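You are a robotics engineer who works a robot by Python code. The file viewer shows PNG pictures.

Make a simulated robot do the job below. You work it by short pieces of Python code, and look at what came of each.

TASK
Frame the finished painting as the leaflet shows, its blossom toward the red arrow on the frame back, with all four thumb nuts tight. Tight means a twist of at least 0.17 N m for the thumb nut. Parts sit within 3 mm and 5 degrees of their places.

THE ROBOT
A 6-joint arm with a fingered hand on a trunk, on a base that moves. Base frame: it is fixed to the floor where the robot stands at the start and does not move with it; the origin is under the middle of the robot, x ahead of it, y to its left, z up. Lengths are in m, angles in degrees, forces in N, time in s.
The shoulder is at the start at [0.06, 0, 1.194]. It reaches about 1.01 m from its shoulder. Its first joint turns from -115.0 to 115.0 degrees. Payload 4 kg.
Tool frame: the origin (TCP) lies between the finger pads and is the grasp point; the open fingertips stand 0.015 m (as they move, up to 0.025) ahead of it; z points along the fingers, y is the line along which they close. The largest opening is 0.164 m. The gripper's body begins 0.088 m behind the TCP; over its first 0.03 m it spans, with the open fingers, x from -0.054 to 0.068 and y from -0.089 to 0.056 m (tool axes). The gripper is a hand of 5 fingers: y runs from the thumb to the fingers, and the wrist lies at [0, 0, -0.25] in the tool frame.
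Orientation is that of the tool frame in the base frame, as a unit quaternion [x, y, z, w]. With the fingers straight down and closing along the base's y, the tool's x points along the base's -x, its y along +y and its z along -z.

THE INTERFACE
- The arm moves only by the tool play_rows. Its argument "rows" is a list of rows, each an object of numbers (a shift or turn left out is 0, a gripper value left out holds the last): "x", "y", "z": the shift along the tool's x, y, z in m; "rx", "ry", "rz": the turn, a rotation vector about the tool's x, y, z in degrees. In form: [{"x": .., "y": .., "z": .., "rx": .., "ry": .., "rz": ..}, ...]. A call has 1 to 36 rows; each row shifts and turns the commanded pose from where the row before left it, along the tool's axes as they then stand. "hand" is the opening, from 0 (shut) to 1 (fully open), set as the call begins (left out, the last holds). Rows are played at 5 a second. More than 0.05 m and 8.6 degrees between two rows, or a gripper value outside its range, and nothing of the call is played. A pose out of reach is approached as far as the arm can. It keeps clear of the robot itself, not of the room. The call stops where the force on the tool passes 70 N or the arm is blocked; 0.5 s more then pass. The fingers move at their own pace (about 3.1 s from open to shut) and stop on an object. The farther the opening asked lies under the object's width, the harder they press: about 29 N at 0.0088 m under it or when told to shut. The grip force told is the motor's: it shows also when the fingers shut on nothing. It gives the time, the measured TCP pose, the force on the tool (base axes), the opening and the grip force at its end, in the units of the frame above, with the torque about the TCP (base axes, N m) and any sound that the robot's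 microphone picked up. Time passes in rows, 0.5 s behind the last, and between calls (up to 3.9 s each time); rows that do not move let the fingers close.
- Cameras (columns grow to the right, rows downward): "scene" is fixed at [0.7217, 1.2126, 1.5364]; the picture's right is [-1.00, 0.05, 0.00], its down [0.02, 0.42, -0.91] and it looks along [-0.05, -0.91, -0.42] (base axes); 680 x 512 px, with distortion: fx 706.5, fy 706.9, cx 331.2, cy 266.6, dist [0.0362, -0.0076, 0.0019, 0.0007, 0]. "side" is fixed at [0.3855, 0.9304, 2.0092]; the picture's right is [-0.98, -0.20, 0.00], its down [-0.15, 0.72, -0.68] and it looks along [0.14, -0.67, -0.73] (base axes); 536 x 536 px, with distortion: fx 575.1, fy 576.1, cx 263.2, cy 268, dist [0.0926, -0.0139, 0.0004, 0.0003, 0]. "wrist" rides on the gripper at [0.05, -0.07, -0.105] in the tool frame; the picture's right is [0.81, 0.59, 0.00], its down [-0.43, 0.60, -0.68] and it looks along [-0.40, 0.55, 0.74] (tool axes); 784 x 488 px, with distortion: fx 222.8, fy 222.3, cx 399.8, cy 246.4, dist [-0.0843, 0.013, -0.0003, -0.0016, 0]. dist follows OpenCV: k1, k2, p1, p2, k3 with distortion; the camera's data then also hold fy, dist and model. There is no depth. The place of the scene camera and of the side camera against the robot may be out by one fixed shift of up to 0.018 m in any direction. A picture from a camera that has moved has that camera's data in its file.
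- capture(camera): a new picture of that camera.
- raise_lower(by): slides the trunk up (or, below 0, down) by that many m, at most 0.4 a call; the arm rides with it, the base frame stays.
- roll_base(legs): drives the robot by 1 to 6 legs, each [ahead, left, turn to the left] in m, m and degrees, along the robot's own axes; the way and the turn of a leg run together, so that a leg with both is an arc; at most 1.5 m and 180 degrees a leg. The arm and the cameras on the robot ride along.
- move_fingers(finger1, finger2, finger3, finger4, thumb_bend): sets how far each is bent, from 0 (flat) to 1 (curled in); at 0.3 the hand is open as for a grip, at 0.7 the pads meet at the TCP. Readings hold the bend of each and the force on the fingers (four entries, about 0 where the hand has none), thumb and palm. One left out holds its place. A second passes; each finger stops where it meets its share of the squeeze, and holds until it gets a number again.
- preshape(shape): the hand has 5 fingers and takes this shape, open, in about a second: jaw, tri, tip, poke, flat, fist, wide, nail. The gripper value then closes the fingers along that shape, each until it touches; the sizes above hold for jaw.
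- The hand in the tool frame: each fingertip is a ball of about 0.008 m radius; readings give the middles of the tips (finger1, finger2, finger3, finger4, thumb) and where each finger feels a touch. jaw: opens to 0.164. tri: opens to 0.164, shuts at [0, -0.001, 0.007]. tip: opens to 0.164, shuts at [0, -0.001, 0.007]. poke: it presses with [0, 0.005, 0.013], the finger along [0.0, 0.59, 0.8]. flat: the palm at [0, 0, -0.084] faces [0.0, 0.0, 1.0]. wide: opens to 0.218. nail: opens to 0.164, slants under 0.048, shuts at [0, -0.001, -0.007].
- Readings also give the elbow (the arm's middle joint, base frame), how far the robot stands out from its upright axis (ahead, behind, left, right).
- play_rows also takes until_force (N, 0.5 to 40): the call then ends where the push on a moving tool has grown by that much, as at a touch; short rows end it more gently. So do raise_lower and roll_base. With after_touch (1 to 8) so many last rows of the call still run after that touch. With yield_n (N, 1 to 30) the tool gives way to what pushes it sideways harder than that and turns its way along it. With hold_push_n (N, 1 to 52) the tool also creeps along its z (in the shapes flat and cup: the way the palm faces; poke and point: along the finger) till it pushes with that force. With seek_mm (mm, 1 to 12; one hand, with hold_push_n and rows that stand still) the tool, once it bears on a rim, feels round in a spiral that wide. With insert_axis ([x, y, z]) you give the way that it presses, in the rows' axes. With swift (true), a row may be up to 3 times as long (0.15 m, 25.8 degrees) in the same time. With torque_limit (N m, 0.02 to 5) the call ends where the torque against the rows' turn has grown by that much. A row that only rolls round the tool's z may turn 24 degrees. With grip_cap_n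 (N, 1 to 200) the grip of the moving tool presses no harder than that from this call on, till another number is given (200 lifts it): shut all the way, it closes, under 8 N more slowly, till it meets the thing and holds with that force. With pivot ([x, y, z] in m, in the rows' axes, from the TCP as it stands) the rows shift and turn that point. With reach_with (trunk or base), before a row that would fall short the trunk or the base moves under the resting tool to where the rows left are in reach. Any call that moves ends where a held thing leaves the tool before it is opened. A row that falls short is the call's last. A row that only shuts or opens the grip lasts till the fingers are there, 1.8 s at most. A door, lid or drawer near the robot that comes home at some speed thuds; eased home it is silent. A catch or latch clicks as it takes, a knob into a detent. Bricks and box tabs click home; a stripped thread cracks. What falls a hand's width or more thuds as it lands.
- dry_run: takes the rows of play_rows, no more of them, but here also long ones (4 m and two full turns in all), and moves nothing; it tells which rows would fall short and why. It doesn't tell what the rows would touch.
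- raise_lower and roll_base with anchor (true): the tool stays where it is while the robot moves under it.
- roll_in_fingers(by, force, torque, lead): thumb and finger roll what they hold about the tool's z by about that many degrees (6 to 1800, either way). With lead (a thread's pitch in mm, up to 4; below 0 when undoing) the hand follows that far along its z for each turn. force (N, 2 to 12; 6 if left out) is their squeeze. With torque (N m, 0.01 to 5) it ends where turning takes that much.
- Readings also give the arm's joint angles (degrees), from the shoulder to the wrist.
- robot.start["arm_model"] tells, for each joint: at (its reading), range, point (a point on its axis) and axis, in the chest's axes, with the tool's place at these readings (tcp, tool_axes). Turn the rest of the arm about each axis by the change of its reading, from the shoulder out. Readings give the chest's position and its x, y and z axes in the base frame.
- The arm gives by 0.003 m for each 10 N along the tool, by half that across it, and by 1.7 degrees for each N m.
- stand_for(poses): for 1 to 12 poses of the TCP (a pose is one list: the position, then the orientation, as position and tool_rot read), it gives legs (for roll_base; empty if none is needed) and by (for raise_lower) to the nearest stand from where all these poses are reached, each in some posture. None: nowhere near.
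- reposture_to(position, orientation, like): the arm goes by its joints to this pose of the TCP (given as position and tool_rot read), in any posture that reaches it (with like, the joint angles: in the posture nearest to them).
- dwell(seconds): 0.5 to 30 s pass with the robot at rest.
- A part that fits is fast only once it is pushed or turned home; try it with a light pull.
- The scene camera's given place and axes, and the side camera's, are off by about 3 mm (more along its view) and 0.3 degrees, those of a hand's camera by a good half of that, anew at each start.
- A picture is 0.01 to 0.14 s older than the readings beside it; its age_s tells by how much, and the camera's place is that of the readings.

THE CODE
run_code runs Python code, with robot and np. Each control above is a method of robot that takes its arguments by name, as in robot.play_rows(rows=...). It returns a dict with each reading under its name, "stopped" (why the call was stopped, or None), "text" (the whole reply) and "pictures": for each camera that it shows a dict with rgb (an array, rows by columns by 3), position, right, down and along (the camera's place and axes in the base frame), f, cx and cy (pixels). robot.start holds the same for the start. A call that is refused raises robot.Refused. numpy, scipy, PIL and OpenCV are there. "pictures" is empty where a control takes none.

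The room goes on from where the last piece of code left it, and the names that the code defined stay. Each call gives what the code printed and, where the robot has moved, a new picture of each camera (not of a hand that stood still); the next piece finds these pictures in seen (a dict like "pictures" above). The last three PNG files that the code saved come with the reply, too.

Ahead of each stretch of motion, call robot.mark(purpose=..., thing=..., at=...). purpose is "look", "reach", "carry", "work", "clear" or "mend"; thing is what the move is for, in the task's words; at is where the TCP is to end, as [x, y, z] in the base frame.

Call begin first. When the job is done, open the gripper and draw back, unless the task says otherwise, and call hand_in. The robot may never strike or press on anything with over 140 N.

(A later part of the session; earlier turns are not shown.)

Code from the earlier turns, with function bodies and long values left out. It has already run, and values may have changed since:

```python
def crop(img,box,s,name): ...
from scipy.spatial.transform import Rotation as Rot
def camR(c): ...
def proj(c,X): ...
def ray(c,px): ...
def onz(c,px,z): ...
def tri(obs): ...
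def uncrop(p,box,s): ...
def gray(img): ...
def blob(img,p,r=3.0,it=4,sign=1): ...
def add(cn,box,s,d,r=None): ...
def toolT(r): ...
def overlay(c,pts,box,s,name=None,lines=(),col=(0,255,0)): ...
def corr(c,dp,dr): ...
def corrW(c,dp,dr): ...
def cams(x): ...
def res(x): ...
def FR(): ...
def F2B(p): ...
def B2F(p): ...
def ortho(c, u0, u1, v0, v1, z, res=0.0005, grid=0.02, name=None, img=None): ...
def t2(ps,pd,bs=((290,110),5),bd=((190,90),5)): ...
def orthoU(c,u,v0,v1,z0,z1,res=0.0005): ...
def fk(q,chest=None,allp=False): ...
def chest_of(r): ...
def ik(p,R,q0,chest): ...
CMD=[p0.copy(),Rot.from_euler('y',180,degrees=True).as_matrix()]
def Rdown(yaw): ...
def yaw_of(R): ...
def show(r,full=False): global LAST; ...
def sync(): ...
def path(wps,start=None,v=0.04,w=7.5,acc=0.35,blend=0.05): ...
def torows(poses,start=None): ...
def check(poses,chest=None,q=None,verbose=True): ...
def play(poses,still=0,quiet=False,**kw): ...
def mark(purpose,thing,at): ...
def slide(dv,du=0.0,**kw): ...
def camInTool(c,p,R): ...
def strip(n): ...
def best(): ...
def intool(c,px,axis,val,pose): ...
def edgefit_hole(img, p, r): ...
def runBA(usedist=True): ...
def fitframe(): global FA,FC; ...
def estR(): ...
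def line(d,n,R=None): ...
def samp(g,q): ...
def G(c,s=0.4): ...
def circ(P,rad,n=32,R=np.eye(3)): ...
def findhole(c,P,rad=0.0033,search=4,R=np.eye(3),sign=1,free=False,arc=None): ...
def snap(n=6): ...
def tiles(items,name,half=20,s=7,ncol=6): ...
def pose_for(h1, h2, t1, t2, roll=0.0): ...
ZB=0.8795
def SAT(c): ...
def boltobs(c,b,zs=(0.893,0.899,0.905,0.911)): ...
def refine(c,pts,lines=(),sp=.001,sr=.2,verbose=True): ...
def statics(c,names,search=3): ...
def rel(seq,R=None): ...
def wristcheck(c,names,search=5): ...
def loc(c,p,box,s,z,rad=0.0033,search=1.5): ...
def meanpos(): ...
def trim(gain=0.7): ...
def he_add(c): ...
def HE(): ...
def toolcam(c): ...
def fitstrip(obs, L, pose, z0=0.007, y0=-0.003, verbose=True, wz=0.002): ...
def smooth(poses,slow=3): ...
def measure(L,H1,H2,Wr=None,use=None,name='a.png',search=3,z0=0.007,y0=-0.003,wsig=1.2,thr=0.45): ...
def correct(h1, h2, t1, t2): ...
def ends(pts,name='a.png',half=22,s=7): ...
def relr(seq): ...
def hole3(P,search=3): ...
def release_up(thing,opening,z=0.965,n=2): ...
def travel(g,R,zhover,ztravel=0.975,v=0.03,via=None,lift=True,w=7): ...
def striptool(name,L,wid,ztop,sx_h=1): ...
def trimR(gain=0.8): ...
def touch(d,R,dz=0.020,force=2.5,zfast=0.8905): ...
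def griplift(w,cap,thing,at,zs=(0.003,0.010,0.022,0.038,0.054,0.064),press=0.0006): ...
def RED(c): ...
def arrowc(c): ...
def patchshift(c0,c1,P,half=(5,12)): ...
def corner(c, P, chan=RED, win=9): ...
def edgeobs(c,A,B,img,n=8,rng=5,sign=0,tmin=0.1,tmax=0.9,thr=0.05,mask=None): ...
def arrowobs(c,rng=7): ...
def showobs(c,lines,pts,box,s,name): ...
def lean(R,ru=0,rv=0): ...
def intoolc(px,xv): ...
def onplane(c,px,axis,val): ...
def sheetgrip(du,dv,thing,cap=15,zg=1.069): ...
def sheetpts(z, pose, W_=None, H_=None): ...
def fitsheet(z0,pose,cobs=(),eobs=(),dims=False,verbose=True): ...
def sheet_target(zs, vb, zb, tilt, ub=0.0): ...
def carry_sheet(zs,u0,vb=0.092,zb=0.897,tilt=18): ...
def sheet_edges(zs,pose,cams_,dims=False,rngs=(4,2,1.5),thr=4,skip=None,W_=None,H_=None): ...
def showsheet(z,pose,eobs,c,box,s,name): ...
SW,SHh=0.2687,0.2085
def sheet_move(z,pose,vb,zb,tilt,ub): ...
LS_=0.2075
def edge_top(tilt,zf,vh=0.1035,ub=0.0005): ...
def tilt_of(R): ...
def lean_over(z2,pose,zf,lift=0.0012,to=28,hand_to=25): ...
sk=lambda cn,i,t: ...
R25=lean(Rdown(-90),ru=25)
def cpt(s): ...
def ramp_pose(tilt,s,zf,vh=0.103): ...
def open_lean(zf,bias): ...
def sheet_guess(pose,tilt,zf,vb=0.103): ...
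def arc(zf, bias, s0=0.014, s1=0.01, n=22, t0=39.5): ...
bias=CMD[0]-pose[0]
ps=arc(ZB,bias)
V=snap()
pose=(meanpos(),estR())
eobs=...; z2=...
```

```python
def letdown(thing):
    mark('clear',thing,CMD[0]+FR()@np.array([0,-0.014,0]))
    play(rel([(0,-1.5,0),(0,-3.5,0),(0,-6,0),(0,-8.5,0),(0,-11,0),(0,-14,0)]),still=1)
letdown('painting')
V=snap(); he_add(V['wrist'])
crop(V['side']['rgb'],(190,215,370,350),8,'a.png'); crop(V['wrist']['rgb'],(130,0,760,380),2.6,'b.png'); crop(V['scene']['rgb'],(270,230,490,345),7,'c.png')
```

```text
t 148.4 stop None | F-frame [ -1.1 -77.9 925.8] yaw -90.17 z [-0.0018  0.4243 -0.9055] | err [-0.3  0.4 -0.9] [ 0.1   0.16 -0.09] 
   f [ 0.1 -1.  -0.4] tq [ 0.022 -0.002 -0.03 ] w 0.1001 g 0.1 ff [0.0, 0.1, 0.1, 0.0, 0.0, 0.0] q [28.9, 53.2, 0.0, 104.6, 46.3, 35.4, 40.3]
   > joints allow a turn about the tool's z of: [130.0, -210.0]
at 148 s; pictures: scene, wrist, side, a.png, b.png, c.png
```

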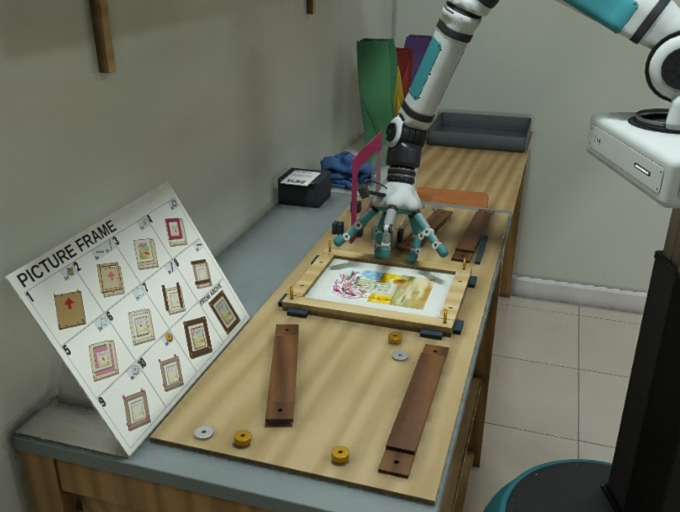

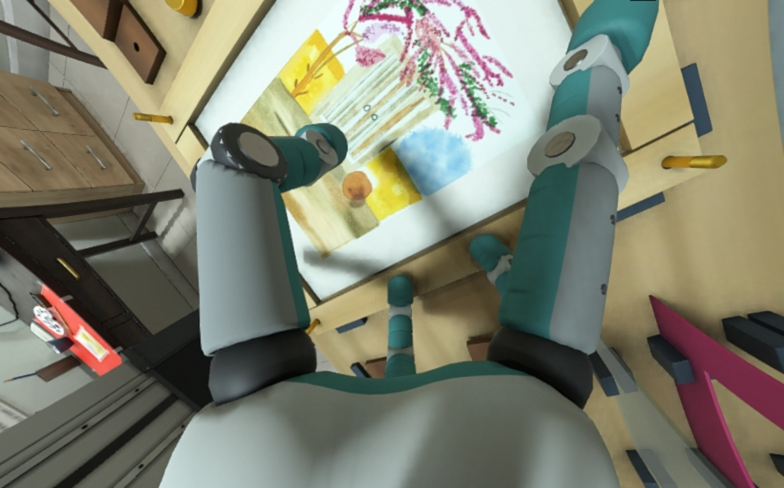

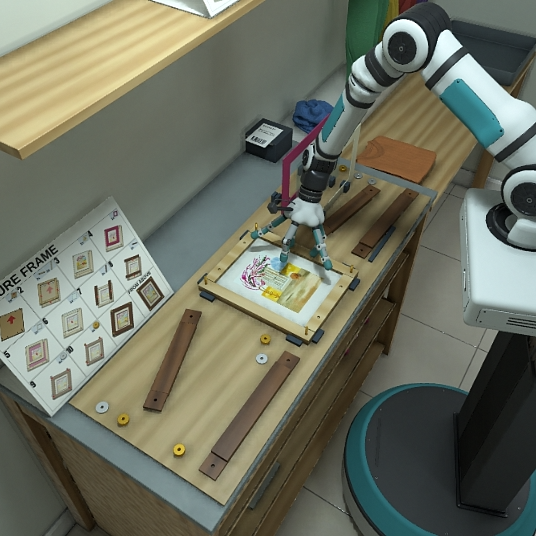

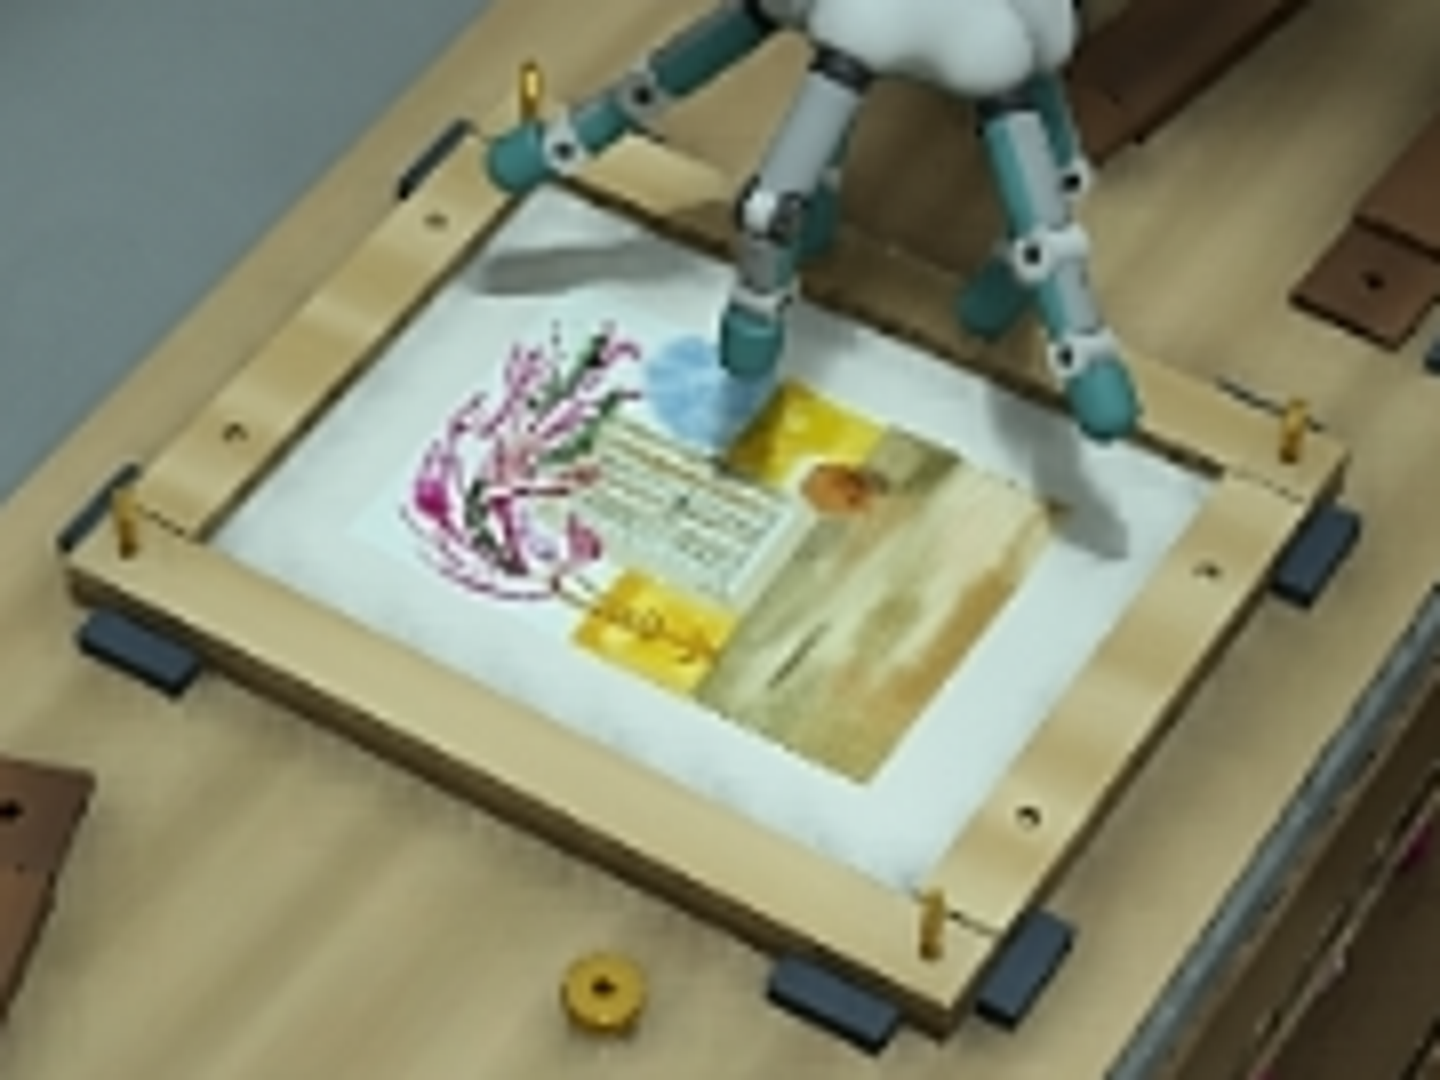

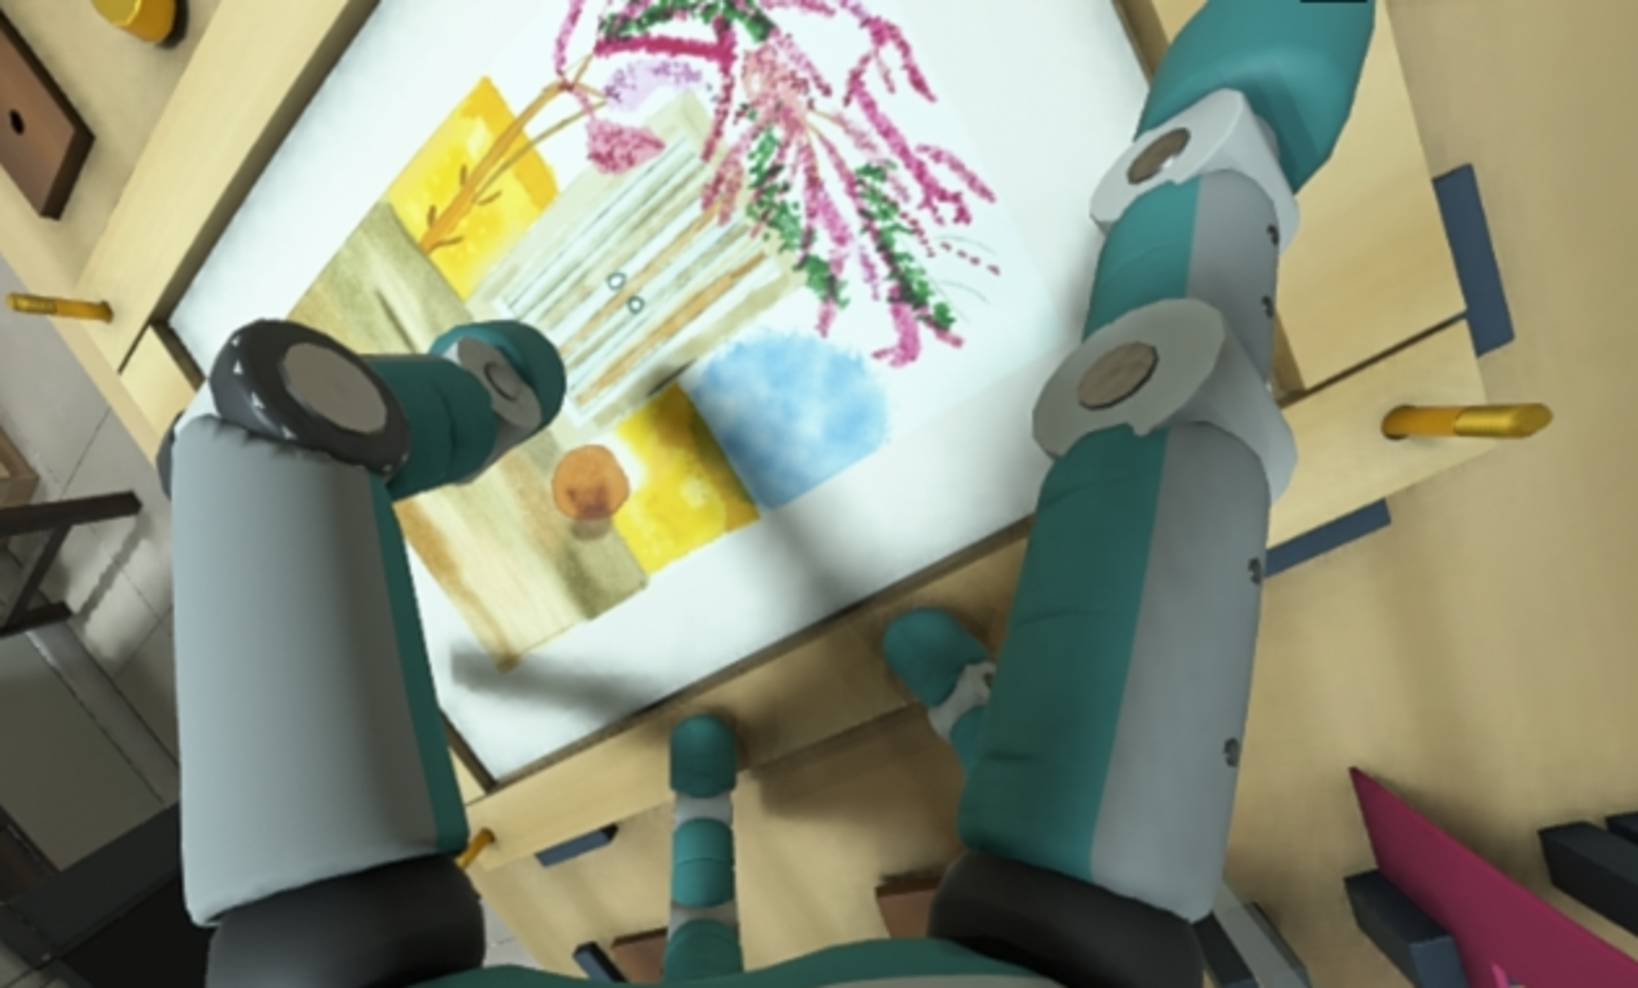

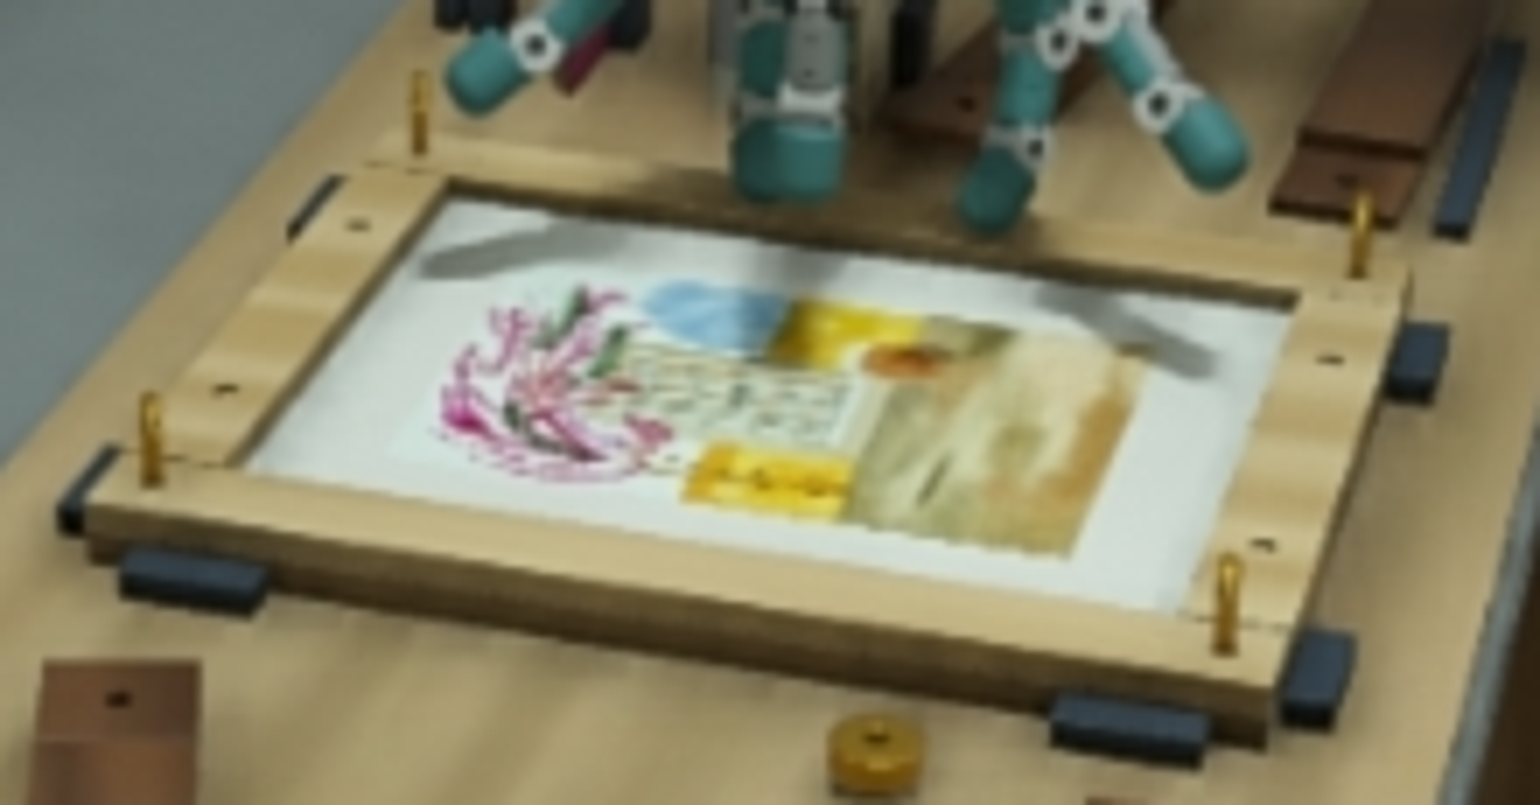

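```python
def to_rack(u0,thing):
    mark('reach',thing,F2B([u0,-0.3615,1.069])); trim()
    wps=[(F2B([0.0,-0.07,0.98]),lean(Rdown(-80),ru=18)),(F2B([u0*0.5,-0.085,1.125]),Rdown(-35)),(F2B([u0,-0.33,1.125]),Rdown(0)),(F2B([u0,-0.3615,1.105]),Rdown(0))]
    ps=path(wps,v=0.028,w=7,acc=0.2,blend=0.035); Q,E=check(ps); assert E.max()<0.05
    pts=np.array([[.113,-.036,-.01],[-.113,-.036,-.01],[.034,.047,.007],[-.034,.047,.007],[0,-.059,.007]])
    cl=9
    for p,R in ps[:-3]:
        for a in B2F(p+pts@R.T): cl=min(cl,np.hypot(max(a[1]+0.229,0),max(a[2]-1.076,0))-0.01)
    print('tip clearance',round(cl,3)); assert cl>0.012
    play(ps,hand=0.024/0.164,still=1); trim(); trimR()
    global V
    V=snap(); he_add(V['wrist']); Tc=toolcam(V['wrist']); zt=meanpos()[2]-1.076
    overlay(Tc,[],(200,0,784,330),3,'a.png',lines=[[[x,-0.001,zt] for x in (-0.134,0.134)]])
    return Tc,zt
Tc,zt=to_rack(0.1305,'magenta mat')
```

```text
ik: maxerr 0.000 min [ 19.  33.   0.  69.  -0.  33. -22.] max [ 42.  52.   0. 109.  45.  60.  48.] step [3. 3. 0. 4. 7. 3. 7.] n 23
tip clearance 0.029
t 153.8 stop None | F-frame [ 129.6 -362.3 1103.3] yaw -0.42 z [ 0.  0. -1.] | err [-0.9 -0.8 -1.7] [ 0.    0.   -0.42] 
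   f [-0.   0.1 -0.6] tq [0.002 0.022 0.02 ] w 0.0229 g 0.0 ff [0.2, 0.0, 0.0, 0.0, 0.1, 0.1] q [42.5, 51.0, 0.0, 69.3, 0.0, 59.7, -21.6]
   > joints allow a turn about the tool's z of: [190.0, -150.0]
at 154 s; pictures: scene, wrist, side, a.png
```

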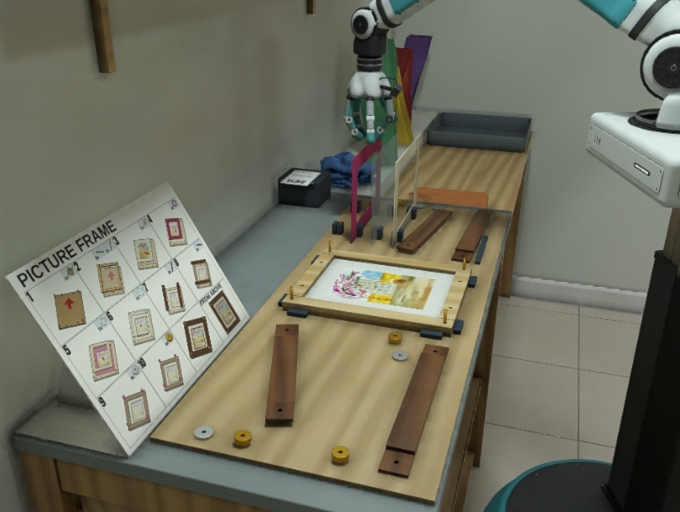

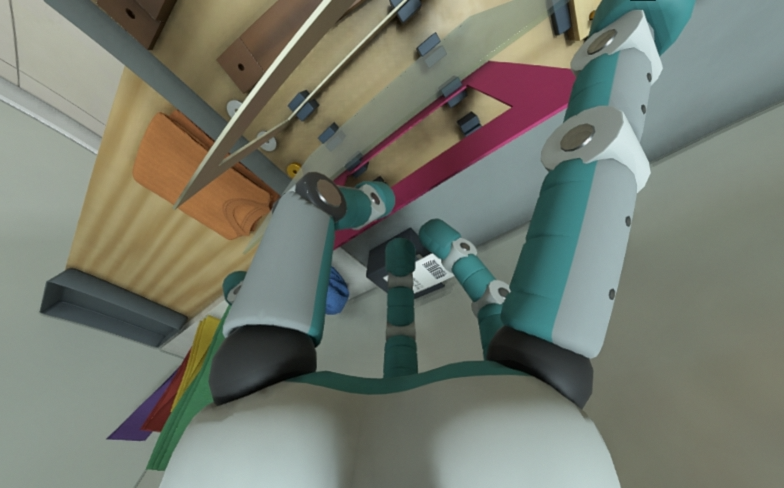

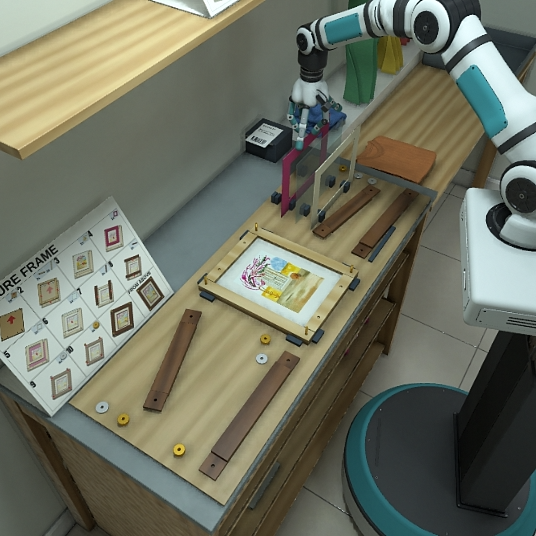

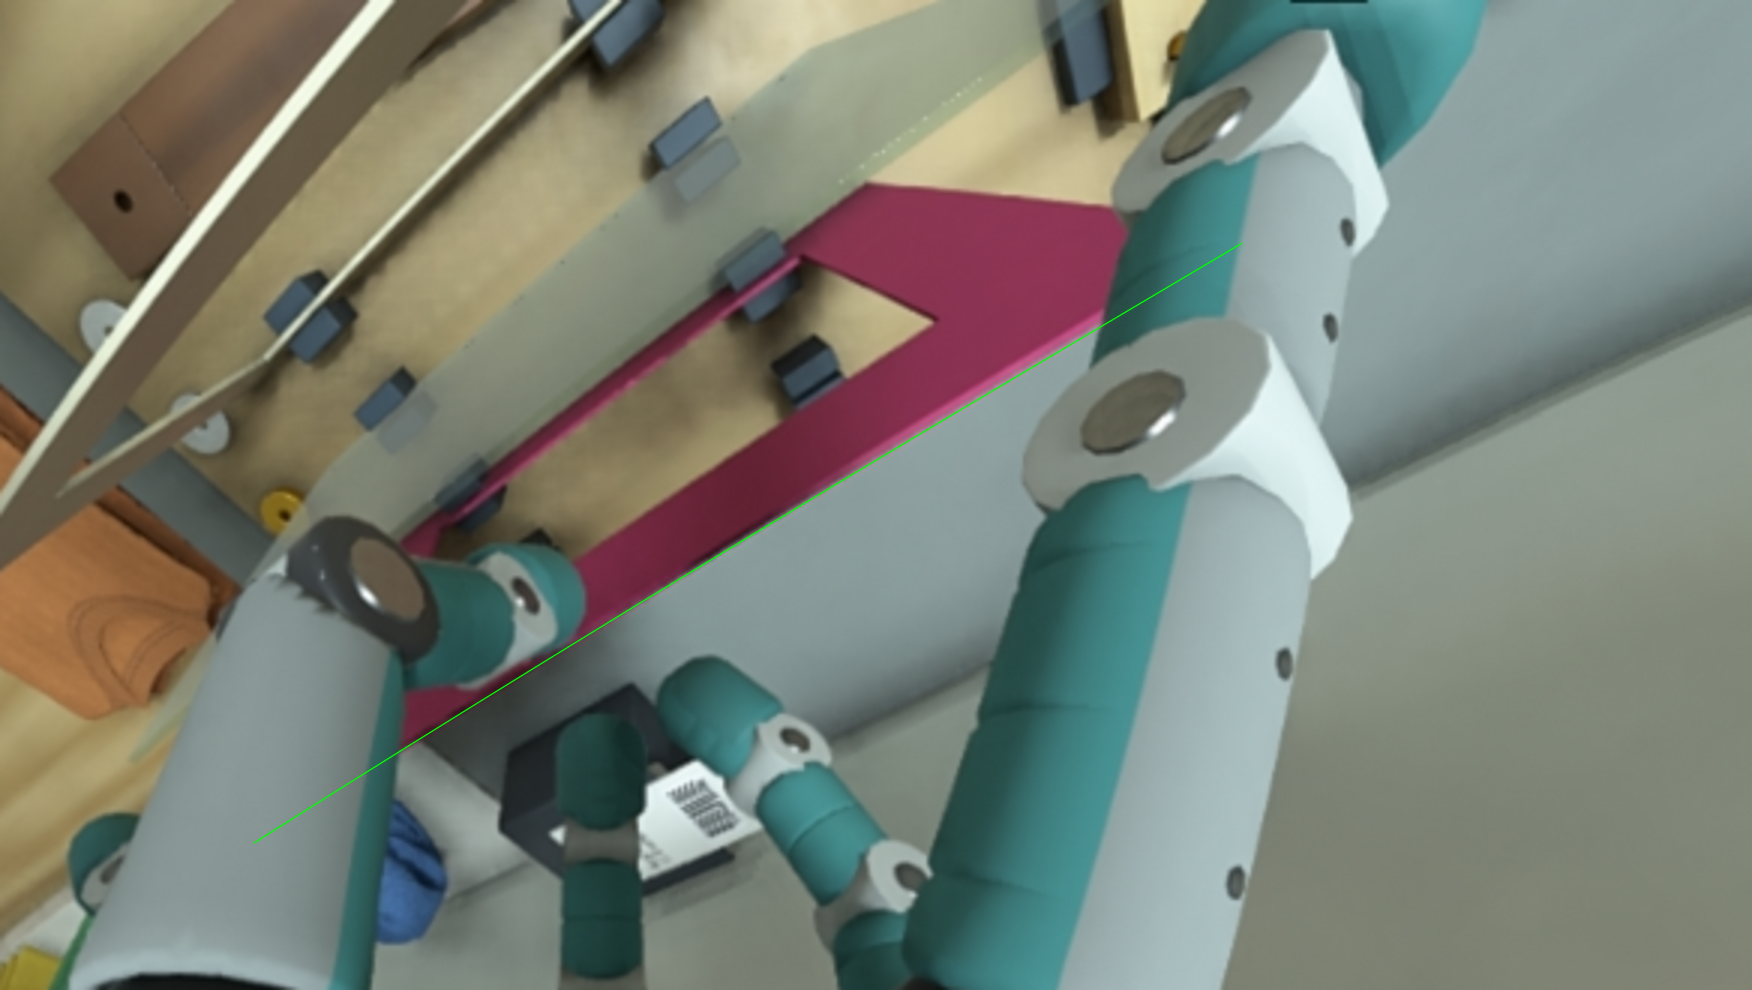

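```python
import inspect
V=snap()
from PIL import Image
Image.fromarray(V['wrist']['rgb'].astype(np.uint8)).save('w.png')
Image.fromarray(V['scene']['rgb'].astype(np.uint8)).save('s.png')
Image.fromarray(V['side']['rgb'].astype(np.uint8)).save('d.png')
```

```text
at 154 s; pictures: w.png, s.png, d.png
```

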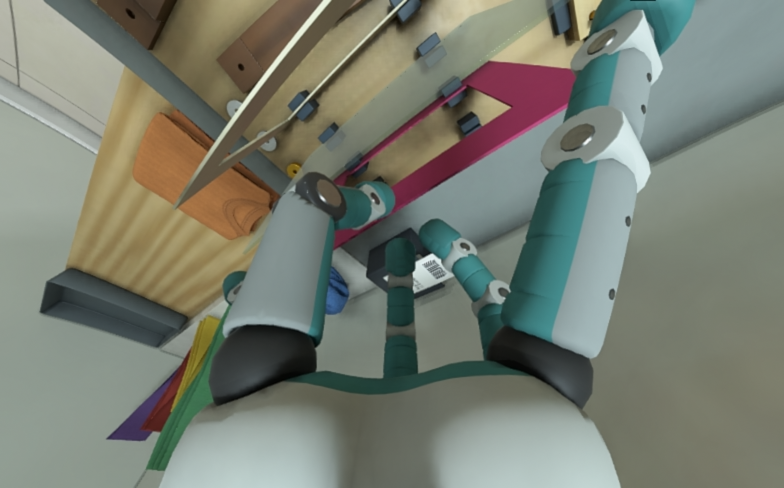

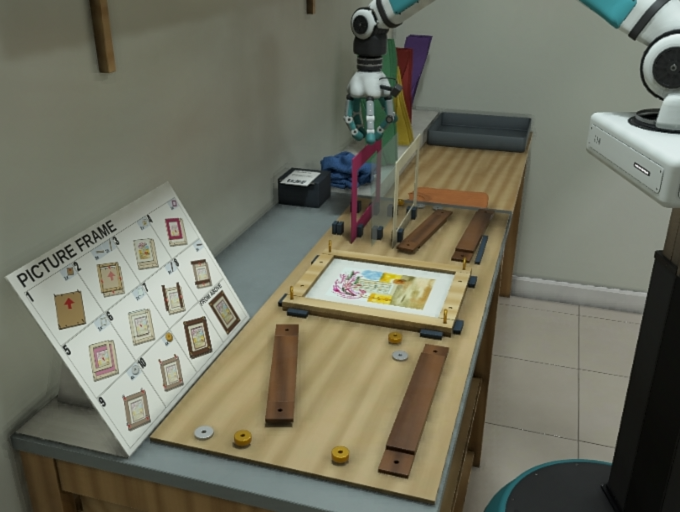

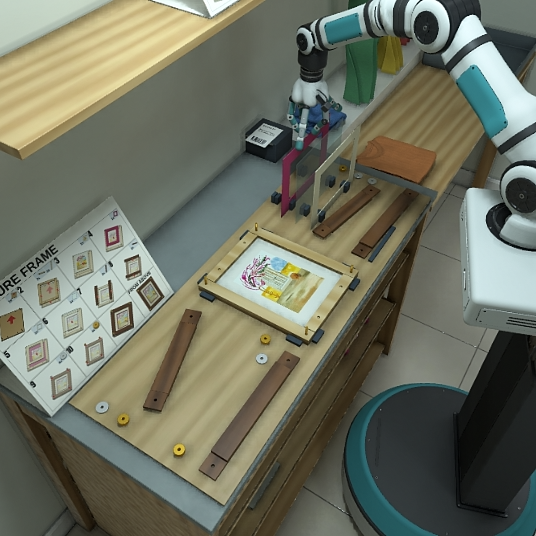

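```python
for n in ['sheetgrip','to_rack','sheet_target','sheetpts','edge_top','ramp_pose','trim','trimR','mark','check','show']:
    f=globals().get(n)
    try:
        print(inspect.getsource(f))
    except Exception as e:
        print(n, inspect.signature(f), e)
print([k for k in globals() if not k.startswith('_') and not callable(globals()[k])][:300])
crop(V['scene']['rgb'],(0,175,255,460),4,'a.png')
```

```text
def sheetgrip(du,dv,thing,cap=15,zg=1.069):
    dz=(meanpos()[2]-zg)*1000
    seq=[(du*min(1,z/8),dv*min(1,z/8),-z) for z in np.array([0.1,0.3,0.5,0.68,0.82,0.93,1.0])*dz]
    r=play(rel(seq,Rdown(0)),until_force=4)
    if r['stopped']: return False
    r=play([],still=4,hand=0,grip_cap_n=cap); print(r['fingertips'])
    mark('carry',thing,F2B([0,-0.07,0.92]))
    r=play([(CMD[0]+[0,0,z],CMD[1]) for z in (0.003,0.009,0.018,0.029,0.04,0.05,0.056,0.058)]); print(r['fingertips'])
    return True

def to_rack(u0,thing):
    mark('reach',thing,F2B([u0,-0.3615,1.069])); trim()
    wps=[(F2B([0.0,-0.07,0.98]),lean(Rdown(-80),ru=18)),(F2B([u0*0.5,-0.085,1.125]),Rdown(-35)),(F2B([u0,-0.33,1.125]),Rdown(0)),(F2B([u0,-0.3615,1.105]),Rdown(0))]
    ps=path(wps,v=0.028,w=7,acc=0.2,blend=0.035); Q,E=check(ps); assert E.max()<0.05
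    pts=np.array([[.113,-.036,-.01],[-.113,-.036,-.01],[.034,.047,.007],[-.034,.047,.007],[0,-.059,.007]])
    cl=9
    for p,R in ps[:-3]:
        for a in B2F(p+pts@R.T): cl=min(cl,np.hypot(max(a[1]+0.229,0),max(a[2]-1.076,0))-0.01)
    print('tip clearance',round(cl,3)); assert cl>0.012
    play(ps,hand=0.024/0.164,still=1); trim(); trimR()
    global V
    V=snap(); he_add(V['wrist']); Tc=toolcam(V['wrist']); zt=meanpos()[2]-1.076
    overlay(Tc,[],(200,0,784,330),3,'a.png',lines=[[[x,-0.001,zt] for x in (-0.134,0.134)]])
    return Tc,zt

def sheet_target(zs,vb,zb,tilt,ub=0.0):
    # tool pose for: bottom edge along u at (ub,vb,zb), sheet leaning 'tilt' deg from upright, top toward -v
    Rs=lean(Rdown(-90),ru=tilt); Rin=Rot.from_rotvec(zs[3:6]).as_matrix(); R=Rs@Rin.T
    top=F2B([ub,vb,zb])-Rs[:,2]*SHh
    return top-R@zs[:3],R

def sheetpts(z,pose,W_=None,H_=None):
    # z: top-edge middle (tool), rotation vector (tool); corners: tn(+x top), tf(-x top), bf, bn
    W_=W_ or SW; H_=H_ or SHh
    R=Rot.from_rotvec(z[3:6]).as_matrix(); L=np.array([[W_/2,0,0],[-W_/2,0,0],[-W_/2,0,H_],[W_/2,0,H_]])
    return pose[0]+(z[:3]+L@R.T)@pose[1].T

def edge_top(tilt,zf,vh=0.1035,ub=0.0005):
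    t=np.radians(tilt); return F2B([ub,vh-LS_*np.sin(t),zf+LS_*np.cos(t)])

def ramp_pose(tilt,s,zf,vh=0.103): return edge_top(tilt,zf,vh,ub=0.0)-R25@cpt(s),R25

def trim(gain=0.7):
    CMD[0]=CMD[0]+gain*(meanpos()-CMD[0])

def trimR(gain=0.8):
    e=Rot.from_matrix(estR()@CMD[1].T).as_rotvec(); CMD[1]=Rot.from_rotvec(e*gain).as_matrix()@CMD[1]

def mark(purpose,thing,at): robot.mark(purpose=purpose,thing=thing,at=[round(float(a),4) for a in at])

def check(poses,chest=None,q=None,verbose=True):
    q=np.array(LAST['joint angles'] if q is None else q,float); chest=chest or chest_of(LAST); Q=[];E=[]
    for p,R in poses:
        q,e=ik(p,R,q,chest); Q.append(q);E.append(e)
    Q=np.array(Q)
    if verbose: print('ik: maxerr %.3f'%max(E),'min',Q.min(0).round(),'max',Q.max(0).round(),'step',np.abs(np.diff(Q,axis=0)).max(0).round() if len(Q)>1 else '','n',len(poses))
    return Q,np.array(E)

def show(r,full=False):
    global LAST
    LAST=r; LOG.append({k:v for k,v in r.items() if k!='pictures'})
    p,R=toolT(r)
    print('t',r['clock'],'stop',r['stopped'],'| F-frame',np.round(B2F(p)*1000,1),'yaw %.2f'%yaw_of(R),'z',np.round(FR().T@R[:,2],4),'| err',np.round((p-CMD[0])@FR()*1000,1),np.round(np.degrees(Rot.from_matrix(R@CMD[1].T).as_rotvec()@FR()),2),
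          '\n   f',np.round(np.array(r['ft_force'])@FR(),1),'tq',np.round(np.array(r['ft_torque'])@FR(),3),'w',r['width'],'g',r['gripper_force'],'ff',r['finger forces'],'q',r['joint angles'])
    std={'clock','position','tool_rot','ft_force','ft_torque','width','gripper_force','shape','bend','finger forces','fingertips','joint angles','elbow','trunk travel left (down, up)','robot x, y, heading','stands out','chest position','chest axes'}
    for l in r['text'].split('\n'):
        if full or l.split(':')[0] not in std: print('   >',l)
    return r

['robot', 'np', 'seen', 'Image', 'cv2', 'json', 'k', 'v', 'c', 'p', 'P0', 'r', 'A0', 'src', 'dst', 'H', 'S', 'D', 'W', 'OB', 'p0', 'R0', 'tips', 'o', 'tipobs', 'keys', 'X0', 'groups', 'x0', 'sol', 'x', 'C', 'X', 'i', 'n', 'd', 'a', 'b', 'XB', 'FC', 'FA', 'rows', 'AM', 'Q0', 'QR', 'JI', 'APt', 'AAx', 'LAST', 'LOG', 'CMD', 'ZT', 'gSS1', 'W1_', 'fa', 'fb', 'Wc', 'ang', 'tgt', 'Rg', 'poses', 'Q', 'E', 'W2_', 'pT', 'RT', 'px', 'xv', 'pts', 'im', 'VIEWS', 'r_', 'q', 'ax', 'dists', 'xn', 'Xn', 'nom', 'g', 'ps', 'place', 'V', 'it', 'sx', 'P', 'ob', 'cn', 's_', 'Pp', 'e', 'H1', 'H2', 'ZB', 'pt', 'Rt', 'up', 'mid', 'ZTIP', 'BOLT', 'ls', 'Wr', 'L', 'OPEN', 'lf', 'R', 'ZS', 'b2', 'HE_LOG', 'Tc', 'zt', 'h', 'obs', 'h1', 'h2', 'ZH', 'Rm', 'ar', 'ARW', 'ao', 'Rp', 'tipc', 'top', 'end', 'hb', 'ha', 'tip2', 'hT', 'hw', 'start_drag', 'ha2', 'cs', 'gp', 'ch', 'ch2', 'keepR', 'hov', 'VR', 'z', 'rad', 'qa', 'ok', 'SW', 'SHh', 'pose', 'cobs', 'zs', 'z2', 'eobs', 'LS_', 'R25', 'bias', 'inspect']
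at 154 s; pictures: a.png
```

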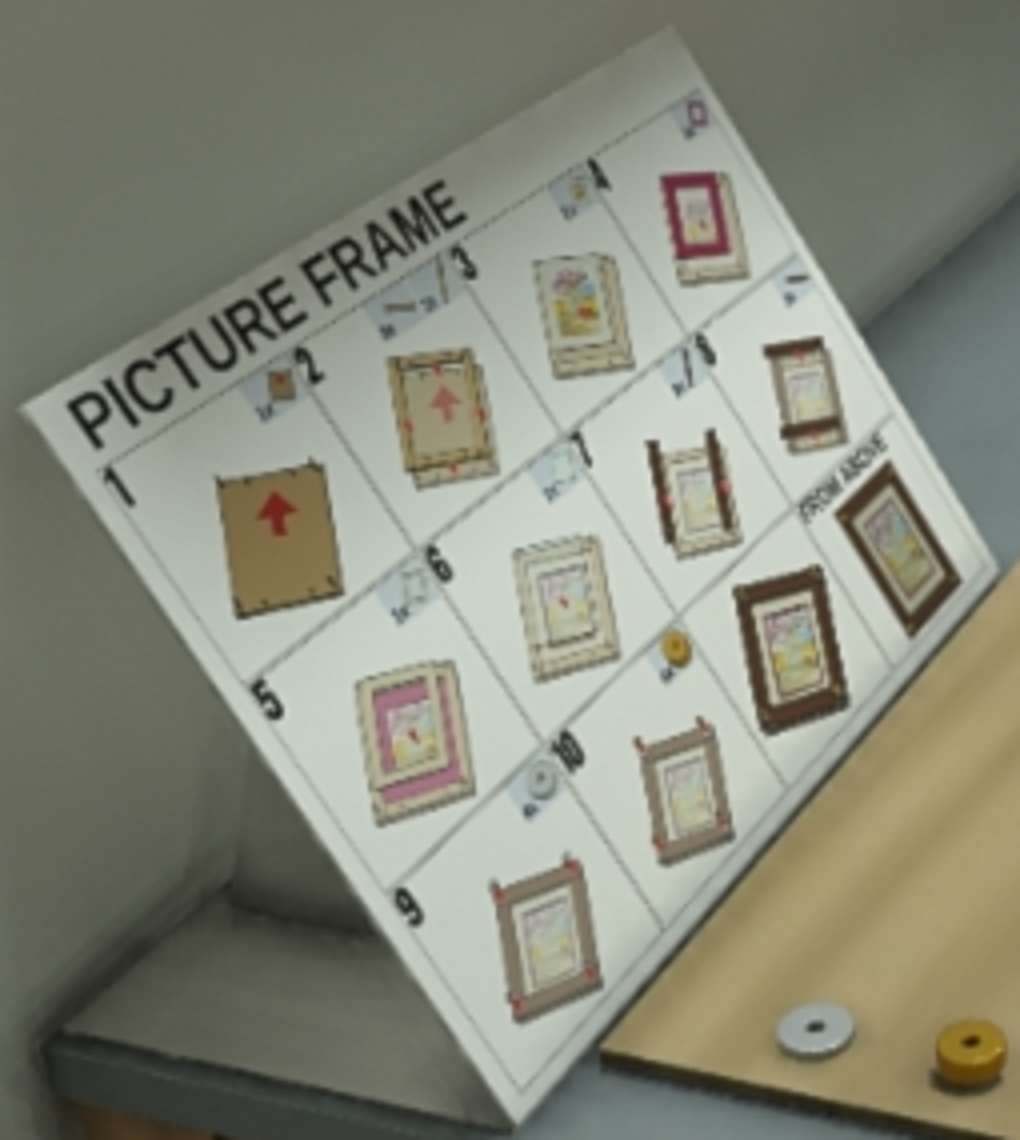

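```python
ok=sheetgrip(-0.7,0.8,'magenta mat')
V=snap(); pose=(meanpos(),estR())
z0=np.array([0,-.001,-.007,0,0,0.,SW,SHh])
P=sheetpts(z0,pose)
overlay(V['scene'],[],(300,60,460,260),5,'a.png',lines=[list(P)+[P[0]]])
overlay(V['side'],[],(250,70,390,240),6,'b.png',lines=[list(P)+[P[0]]])
print(proj(V['scene'],P).round(1),proj(V['side'],P).round(1))
```

```text
t 155.9 stop None | F-frame [ 128.5 -362.1 1070.7] yaw 0.15 z [-0.0044  0.0006 -1.    ] | err [-0.6 -0.5  1.1] [0.04 0.25 0.15] 
   f [-0.6  0.3  0.2] tq [-0.027 -0.042  0.01 ] w 0.0229 g 0.1 ff [0.1, 0.0, 0.0, 0.0, 0.0, 0.0] q [42.5, 53.7, 0.0, 69.6, 0.0, 56.8, -22.0]
   > joints allow a turn about the tool's z of: [190.0, -150.0]
t 157.8 stop None | F-frame [ 128.6 -362.2 1071. ] yaw 0.15 z [-0.0016  0.0011 -1.    ] | err [-0.6 -0.6  1.4] [0.07 0.09 0.15] 
   f [-0.   0.9 -0.2] tq [-0.012 -0.026  0.02 ] w 0.0 g 15.0 ff [0.0, 0.0, 15.2, 0.0, 14.8, 0.0] q [42.5, 53.6, 0.0, 69.7, -0.1, 56.7, -22.0]
   > mean force: [0.06, -0.28, 0.13]
   > touch: [-, -, [-0.0035, 0.002, 0.0095], -, [-0.0004, -0.0017, 0.007]]
   > joints allow a turn about the tool's z of: [190.0, -150.0]
[[0.0981, -0.0321, 0.0009], [0.0071, 0.0057, 0.007], [-0.0058, 0.006, 0.0101], [-0.1024, -0.033, -0.0013], [0.0, -0.0067, 0.0069]]
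t 159.7 stop None | F-frame [ 129.6 -360.5 1129.7] yaw 0.15 z [-0.0016  0.0011 -1.    ] | err [0.4 1.1 2.1] [0.07 0.09 0.15] 
   f [ 0.6 -0.4  0.1] tq [0.009 0.004 0.01 ] w 0.0 g 14.6 ff [0.1, 11.5, 14.5, 0.0, 15.6, 0.0] q [42.5, 49.0, 0.0, 69.0, 0.0, 62.1, -22.0]
   > touch: [-, [0.004, 0.003, 0.0078], [-0.003, 0.0026, 0.0091], -, [0.0002, -0.0017, 0.0075]]
   > joints allow a turn about the tool's z of: [190.0, -150.0]
[[0.0981, -0.0321, 0.0009], [0.0072, 0.006, 0.0071], [-0.0047, 0.0048, 0.0105], [-0.09, -0.0281, 0.005], [0.0002, -0.006, 0.0071]]
[[353.5 132.1]
 [382.6 106.8]
 [380.2 185. ]
 [352.3 219.9]] [[283.7 140.1]
 [331.9  93.9]
 [326.  154.7]
 [282.  201.8]]
at 160 s; pictures: scene, wrist, side, a.png, b.png
```

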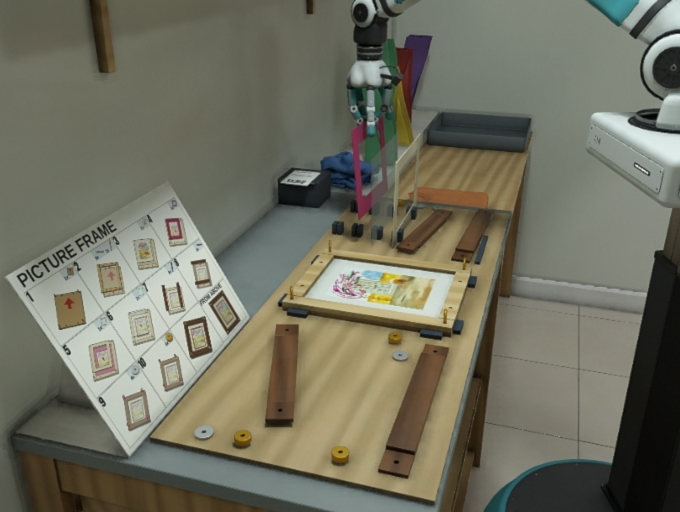

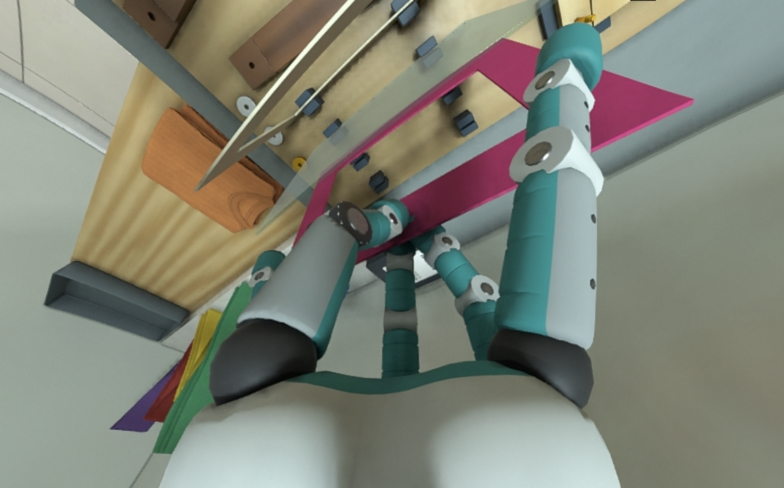

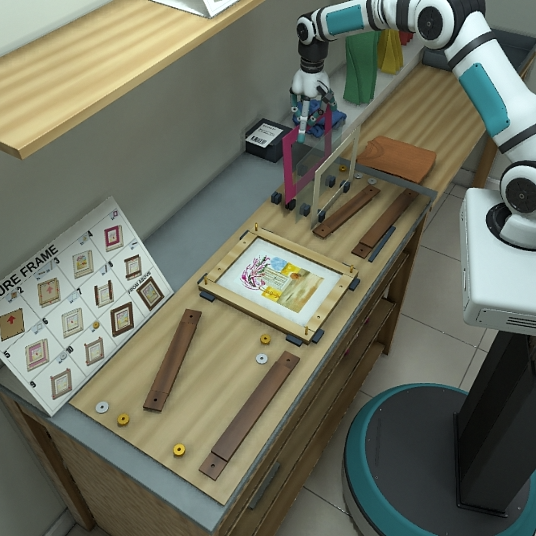

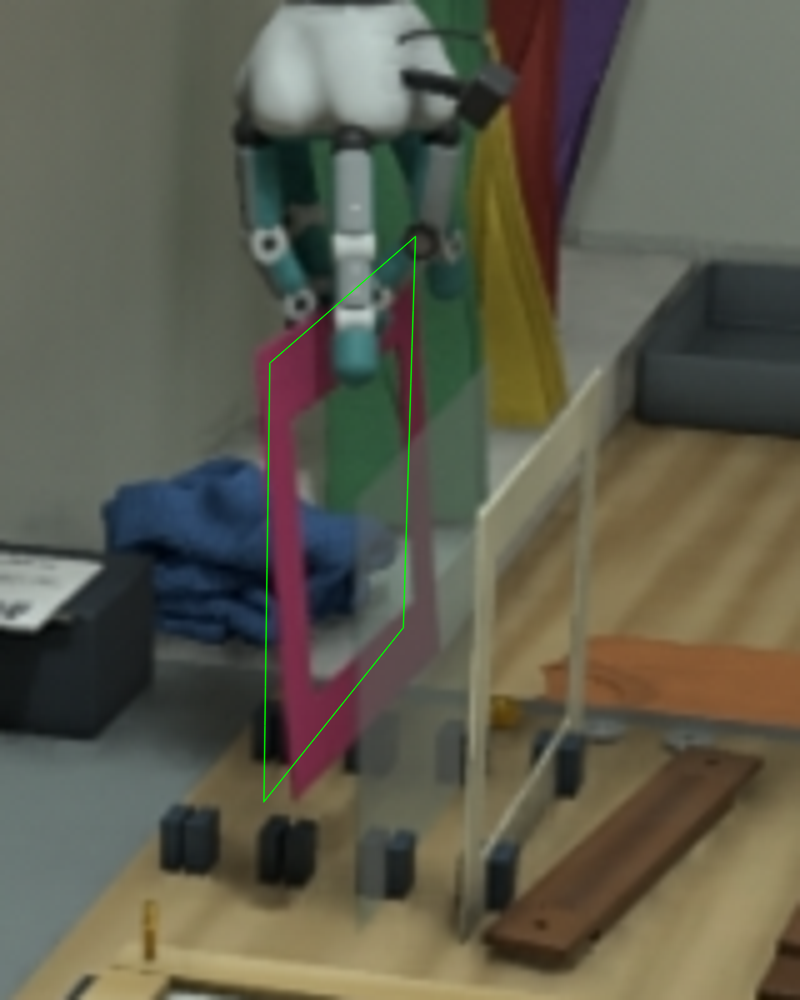

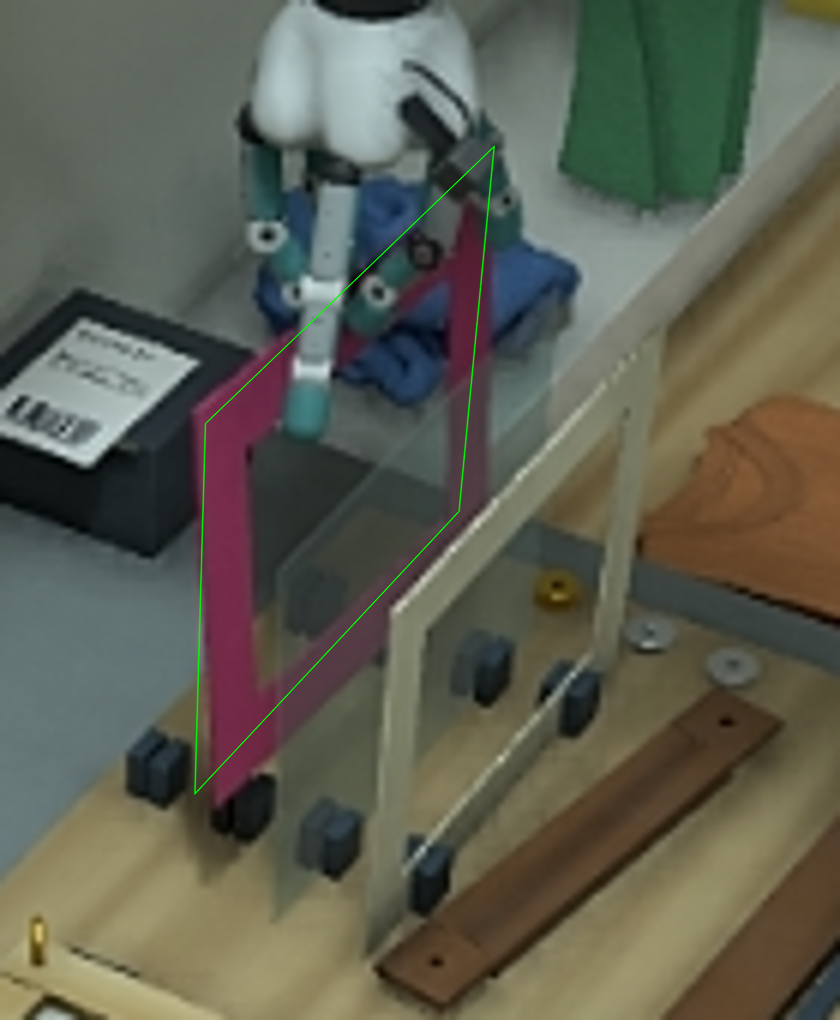

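```python
def ux(q,box,s): return (np.array(q,float)+.5)/s-.5+np.array(box[:2])
bs=(300,60,460,260); bd=(250,70,390,240)
cobs=[(V['scene'],0,ux((255,352),bs,5),.7),(V['scene'],3,ux((293,801),bs,5),.7),(V['scene'],2,ux((441,644),bs,5),.7),
      (V['side'],0,ux((193,410),bd,6),.7),(V['side'],3,ux((217,810),bd,6),.7),
      (V['wrist'],0,np.array([694.,100.]),2),(V['wrist'],3,np.array([505.,38.]),2)]
zs=fitsheet(np.array([0,-.001,-.007,0,0,0.]),pose,cobs)
P=sheetpts(zs,pose)
overlay(V['scene'],[],bs,5,'a.png',lines=[list(P)+[P[0]]])
overlay(V['side'],[],bd,6,'b.png',lines=[list(P)+[P[0]]])
overlay(V['wrist'],[],(200,0,784,330),2,'c.png',lines=[list(P)+[P[0]]]);
```

```text
sheet in tool [ 2.1  0.7 -6. ] [6.3  2.42 1.01] [] rms 0.68
[[ 132.4 -225.4 1140.5]
 [ 127.5 -493.8 1129.1]
 [ 104.1 -484.6  922.1]
 [ 109.  -216.2  933.5]]
at 160 s; pictures: a.png, b.png, c.png
```

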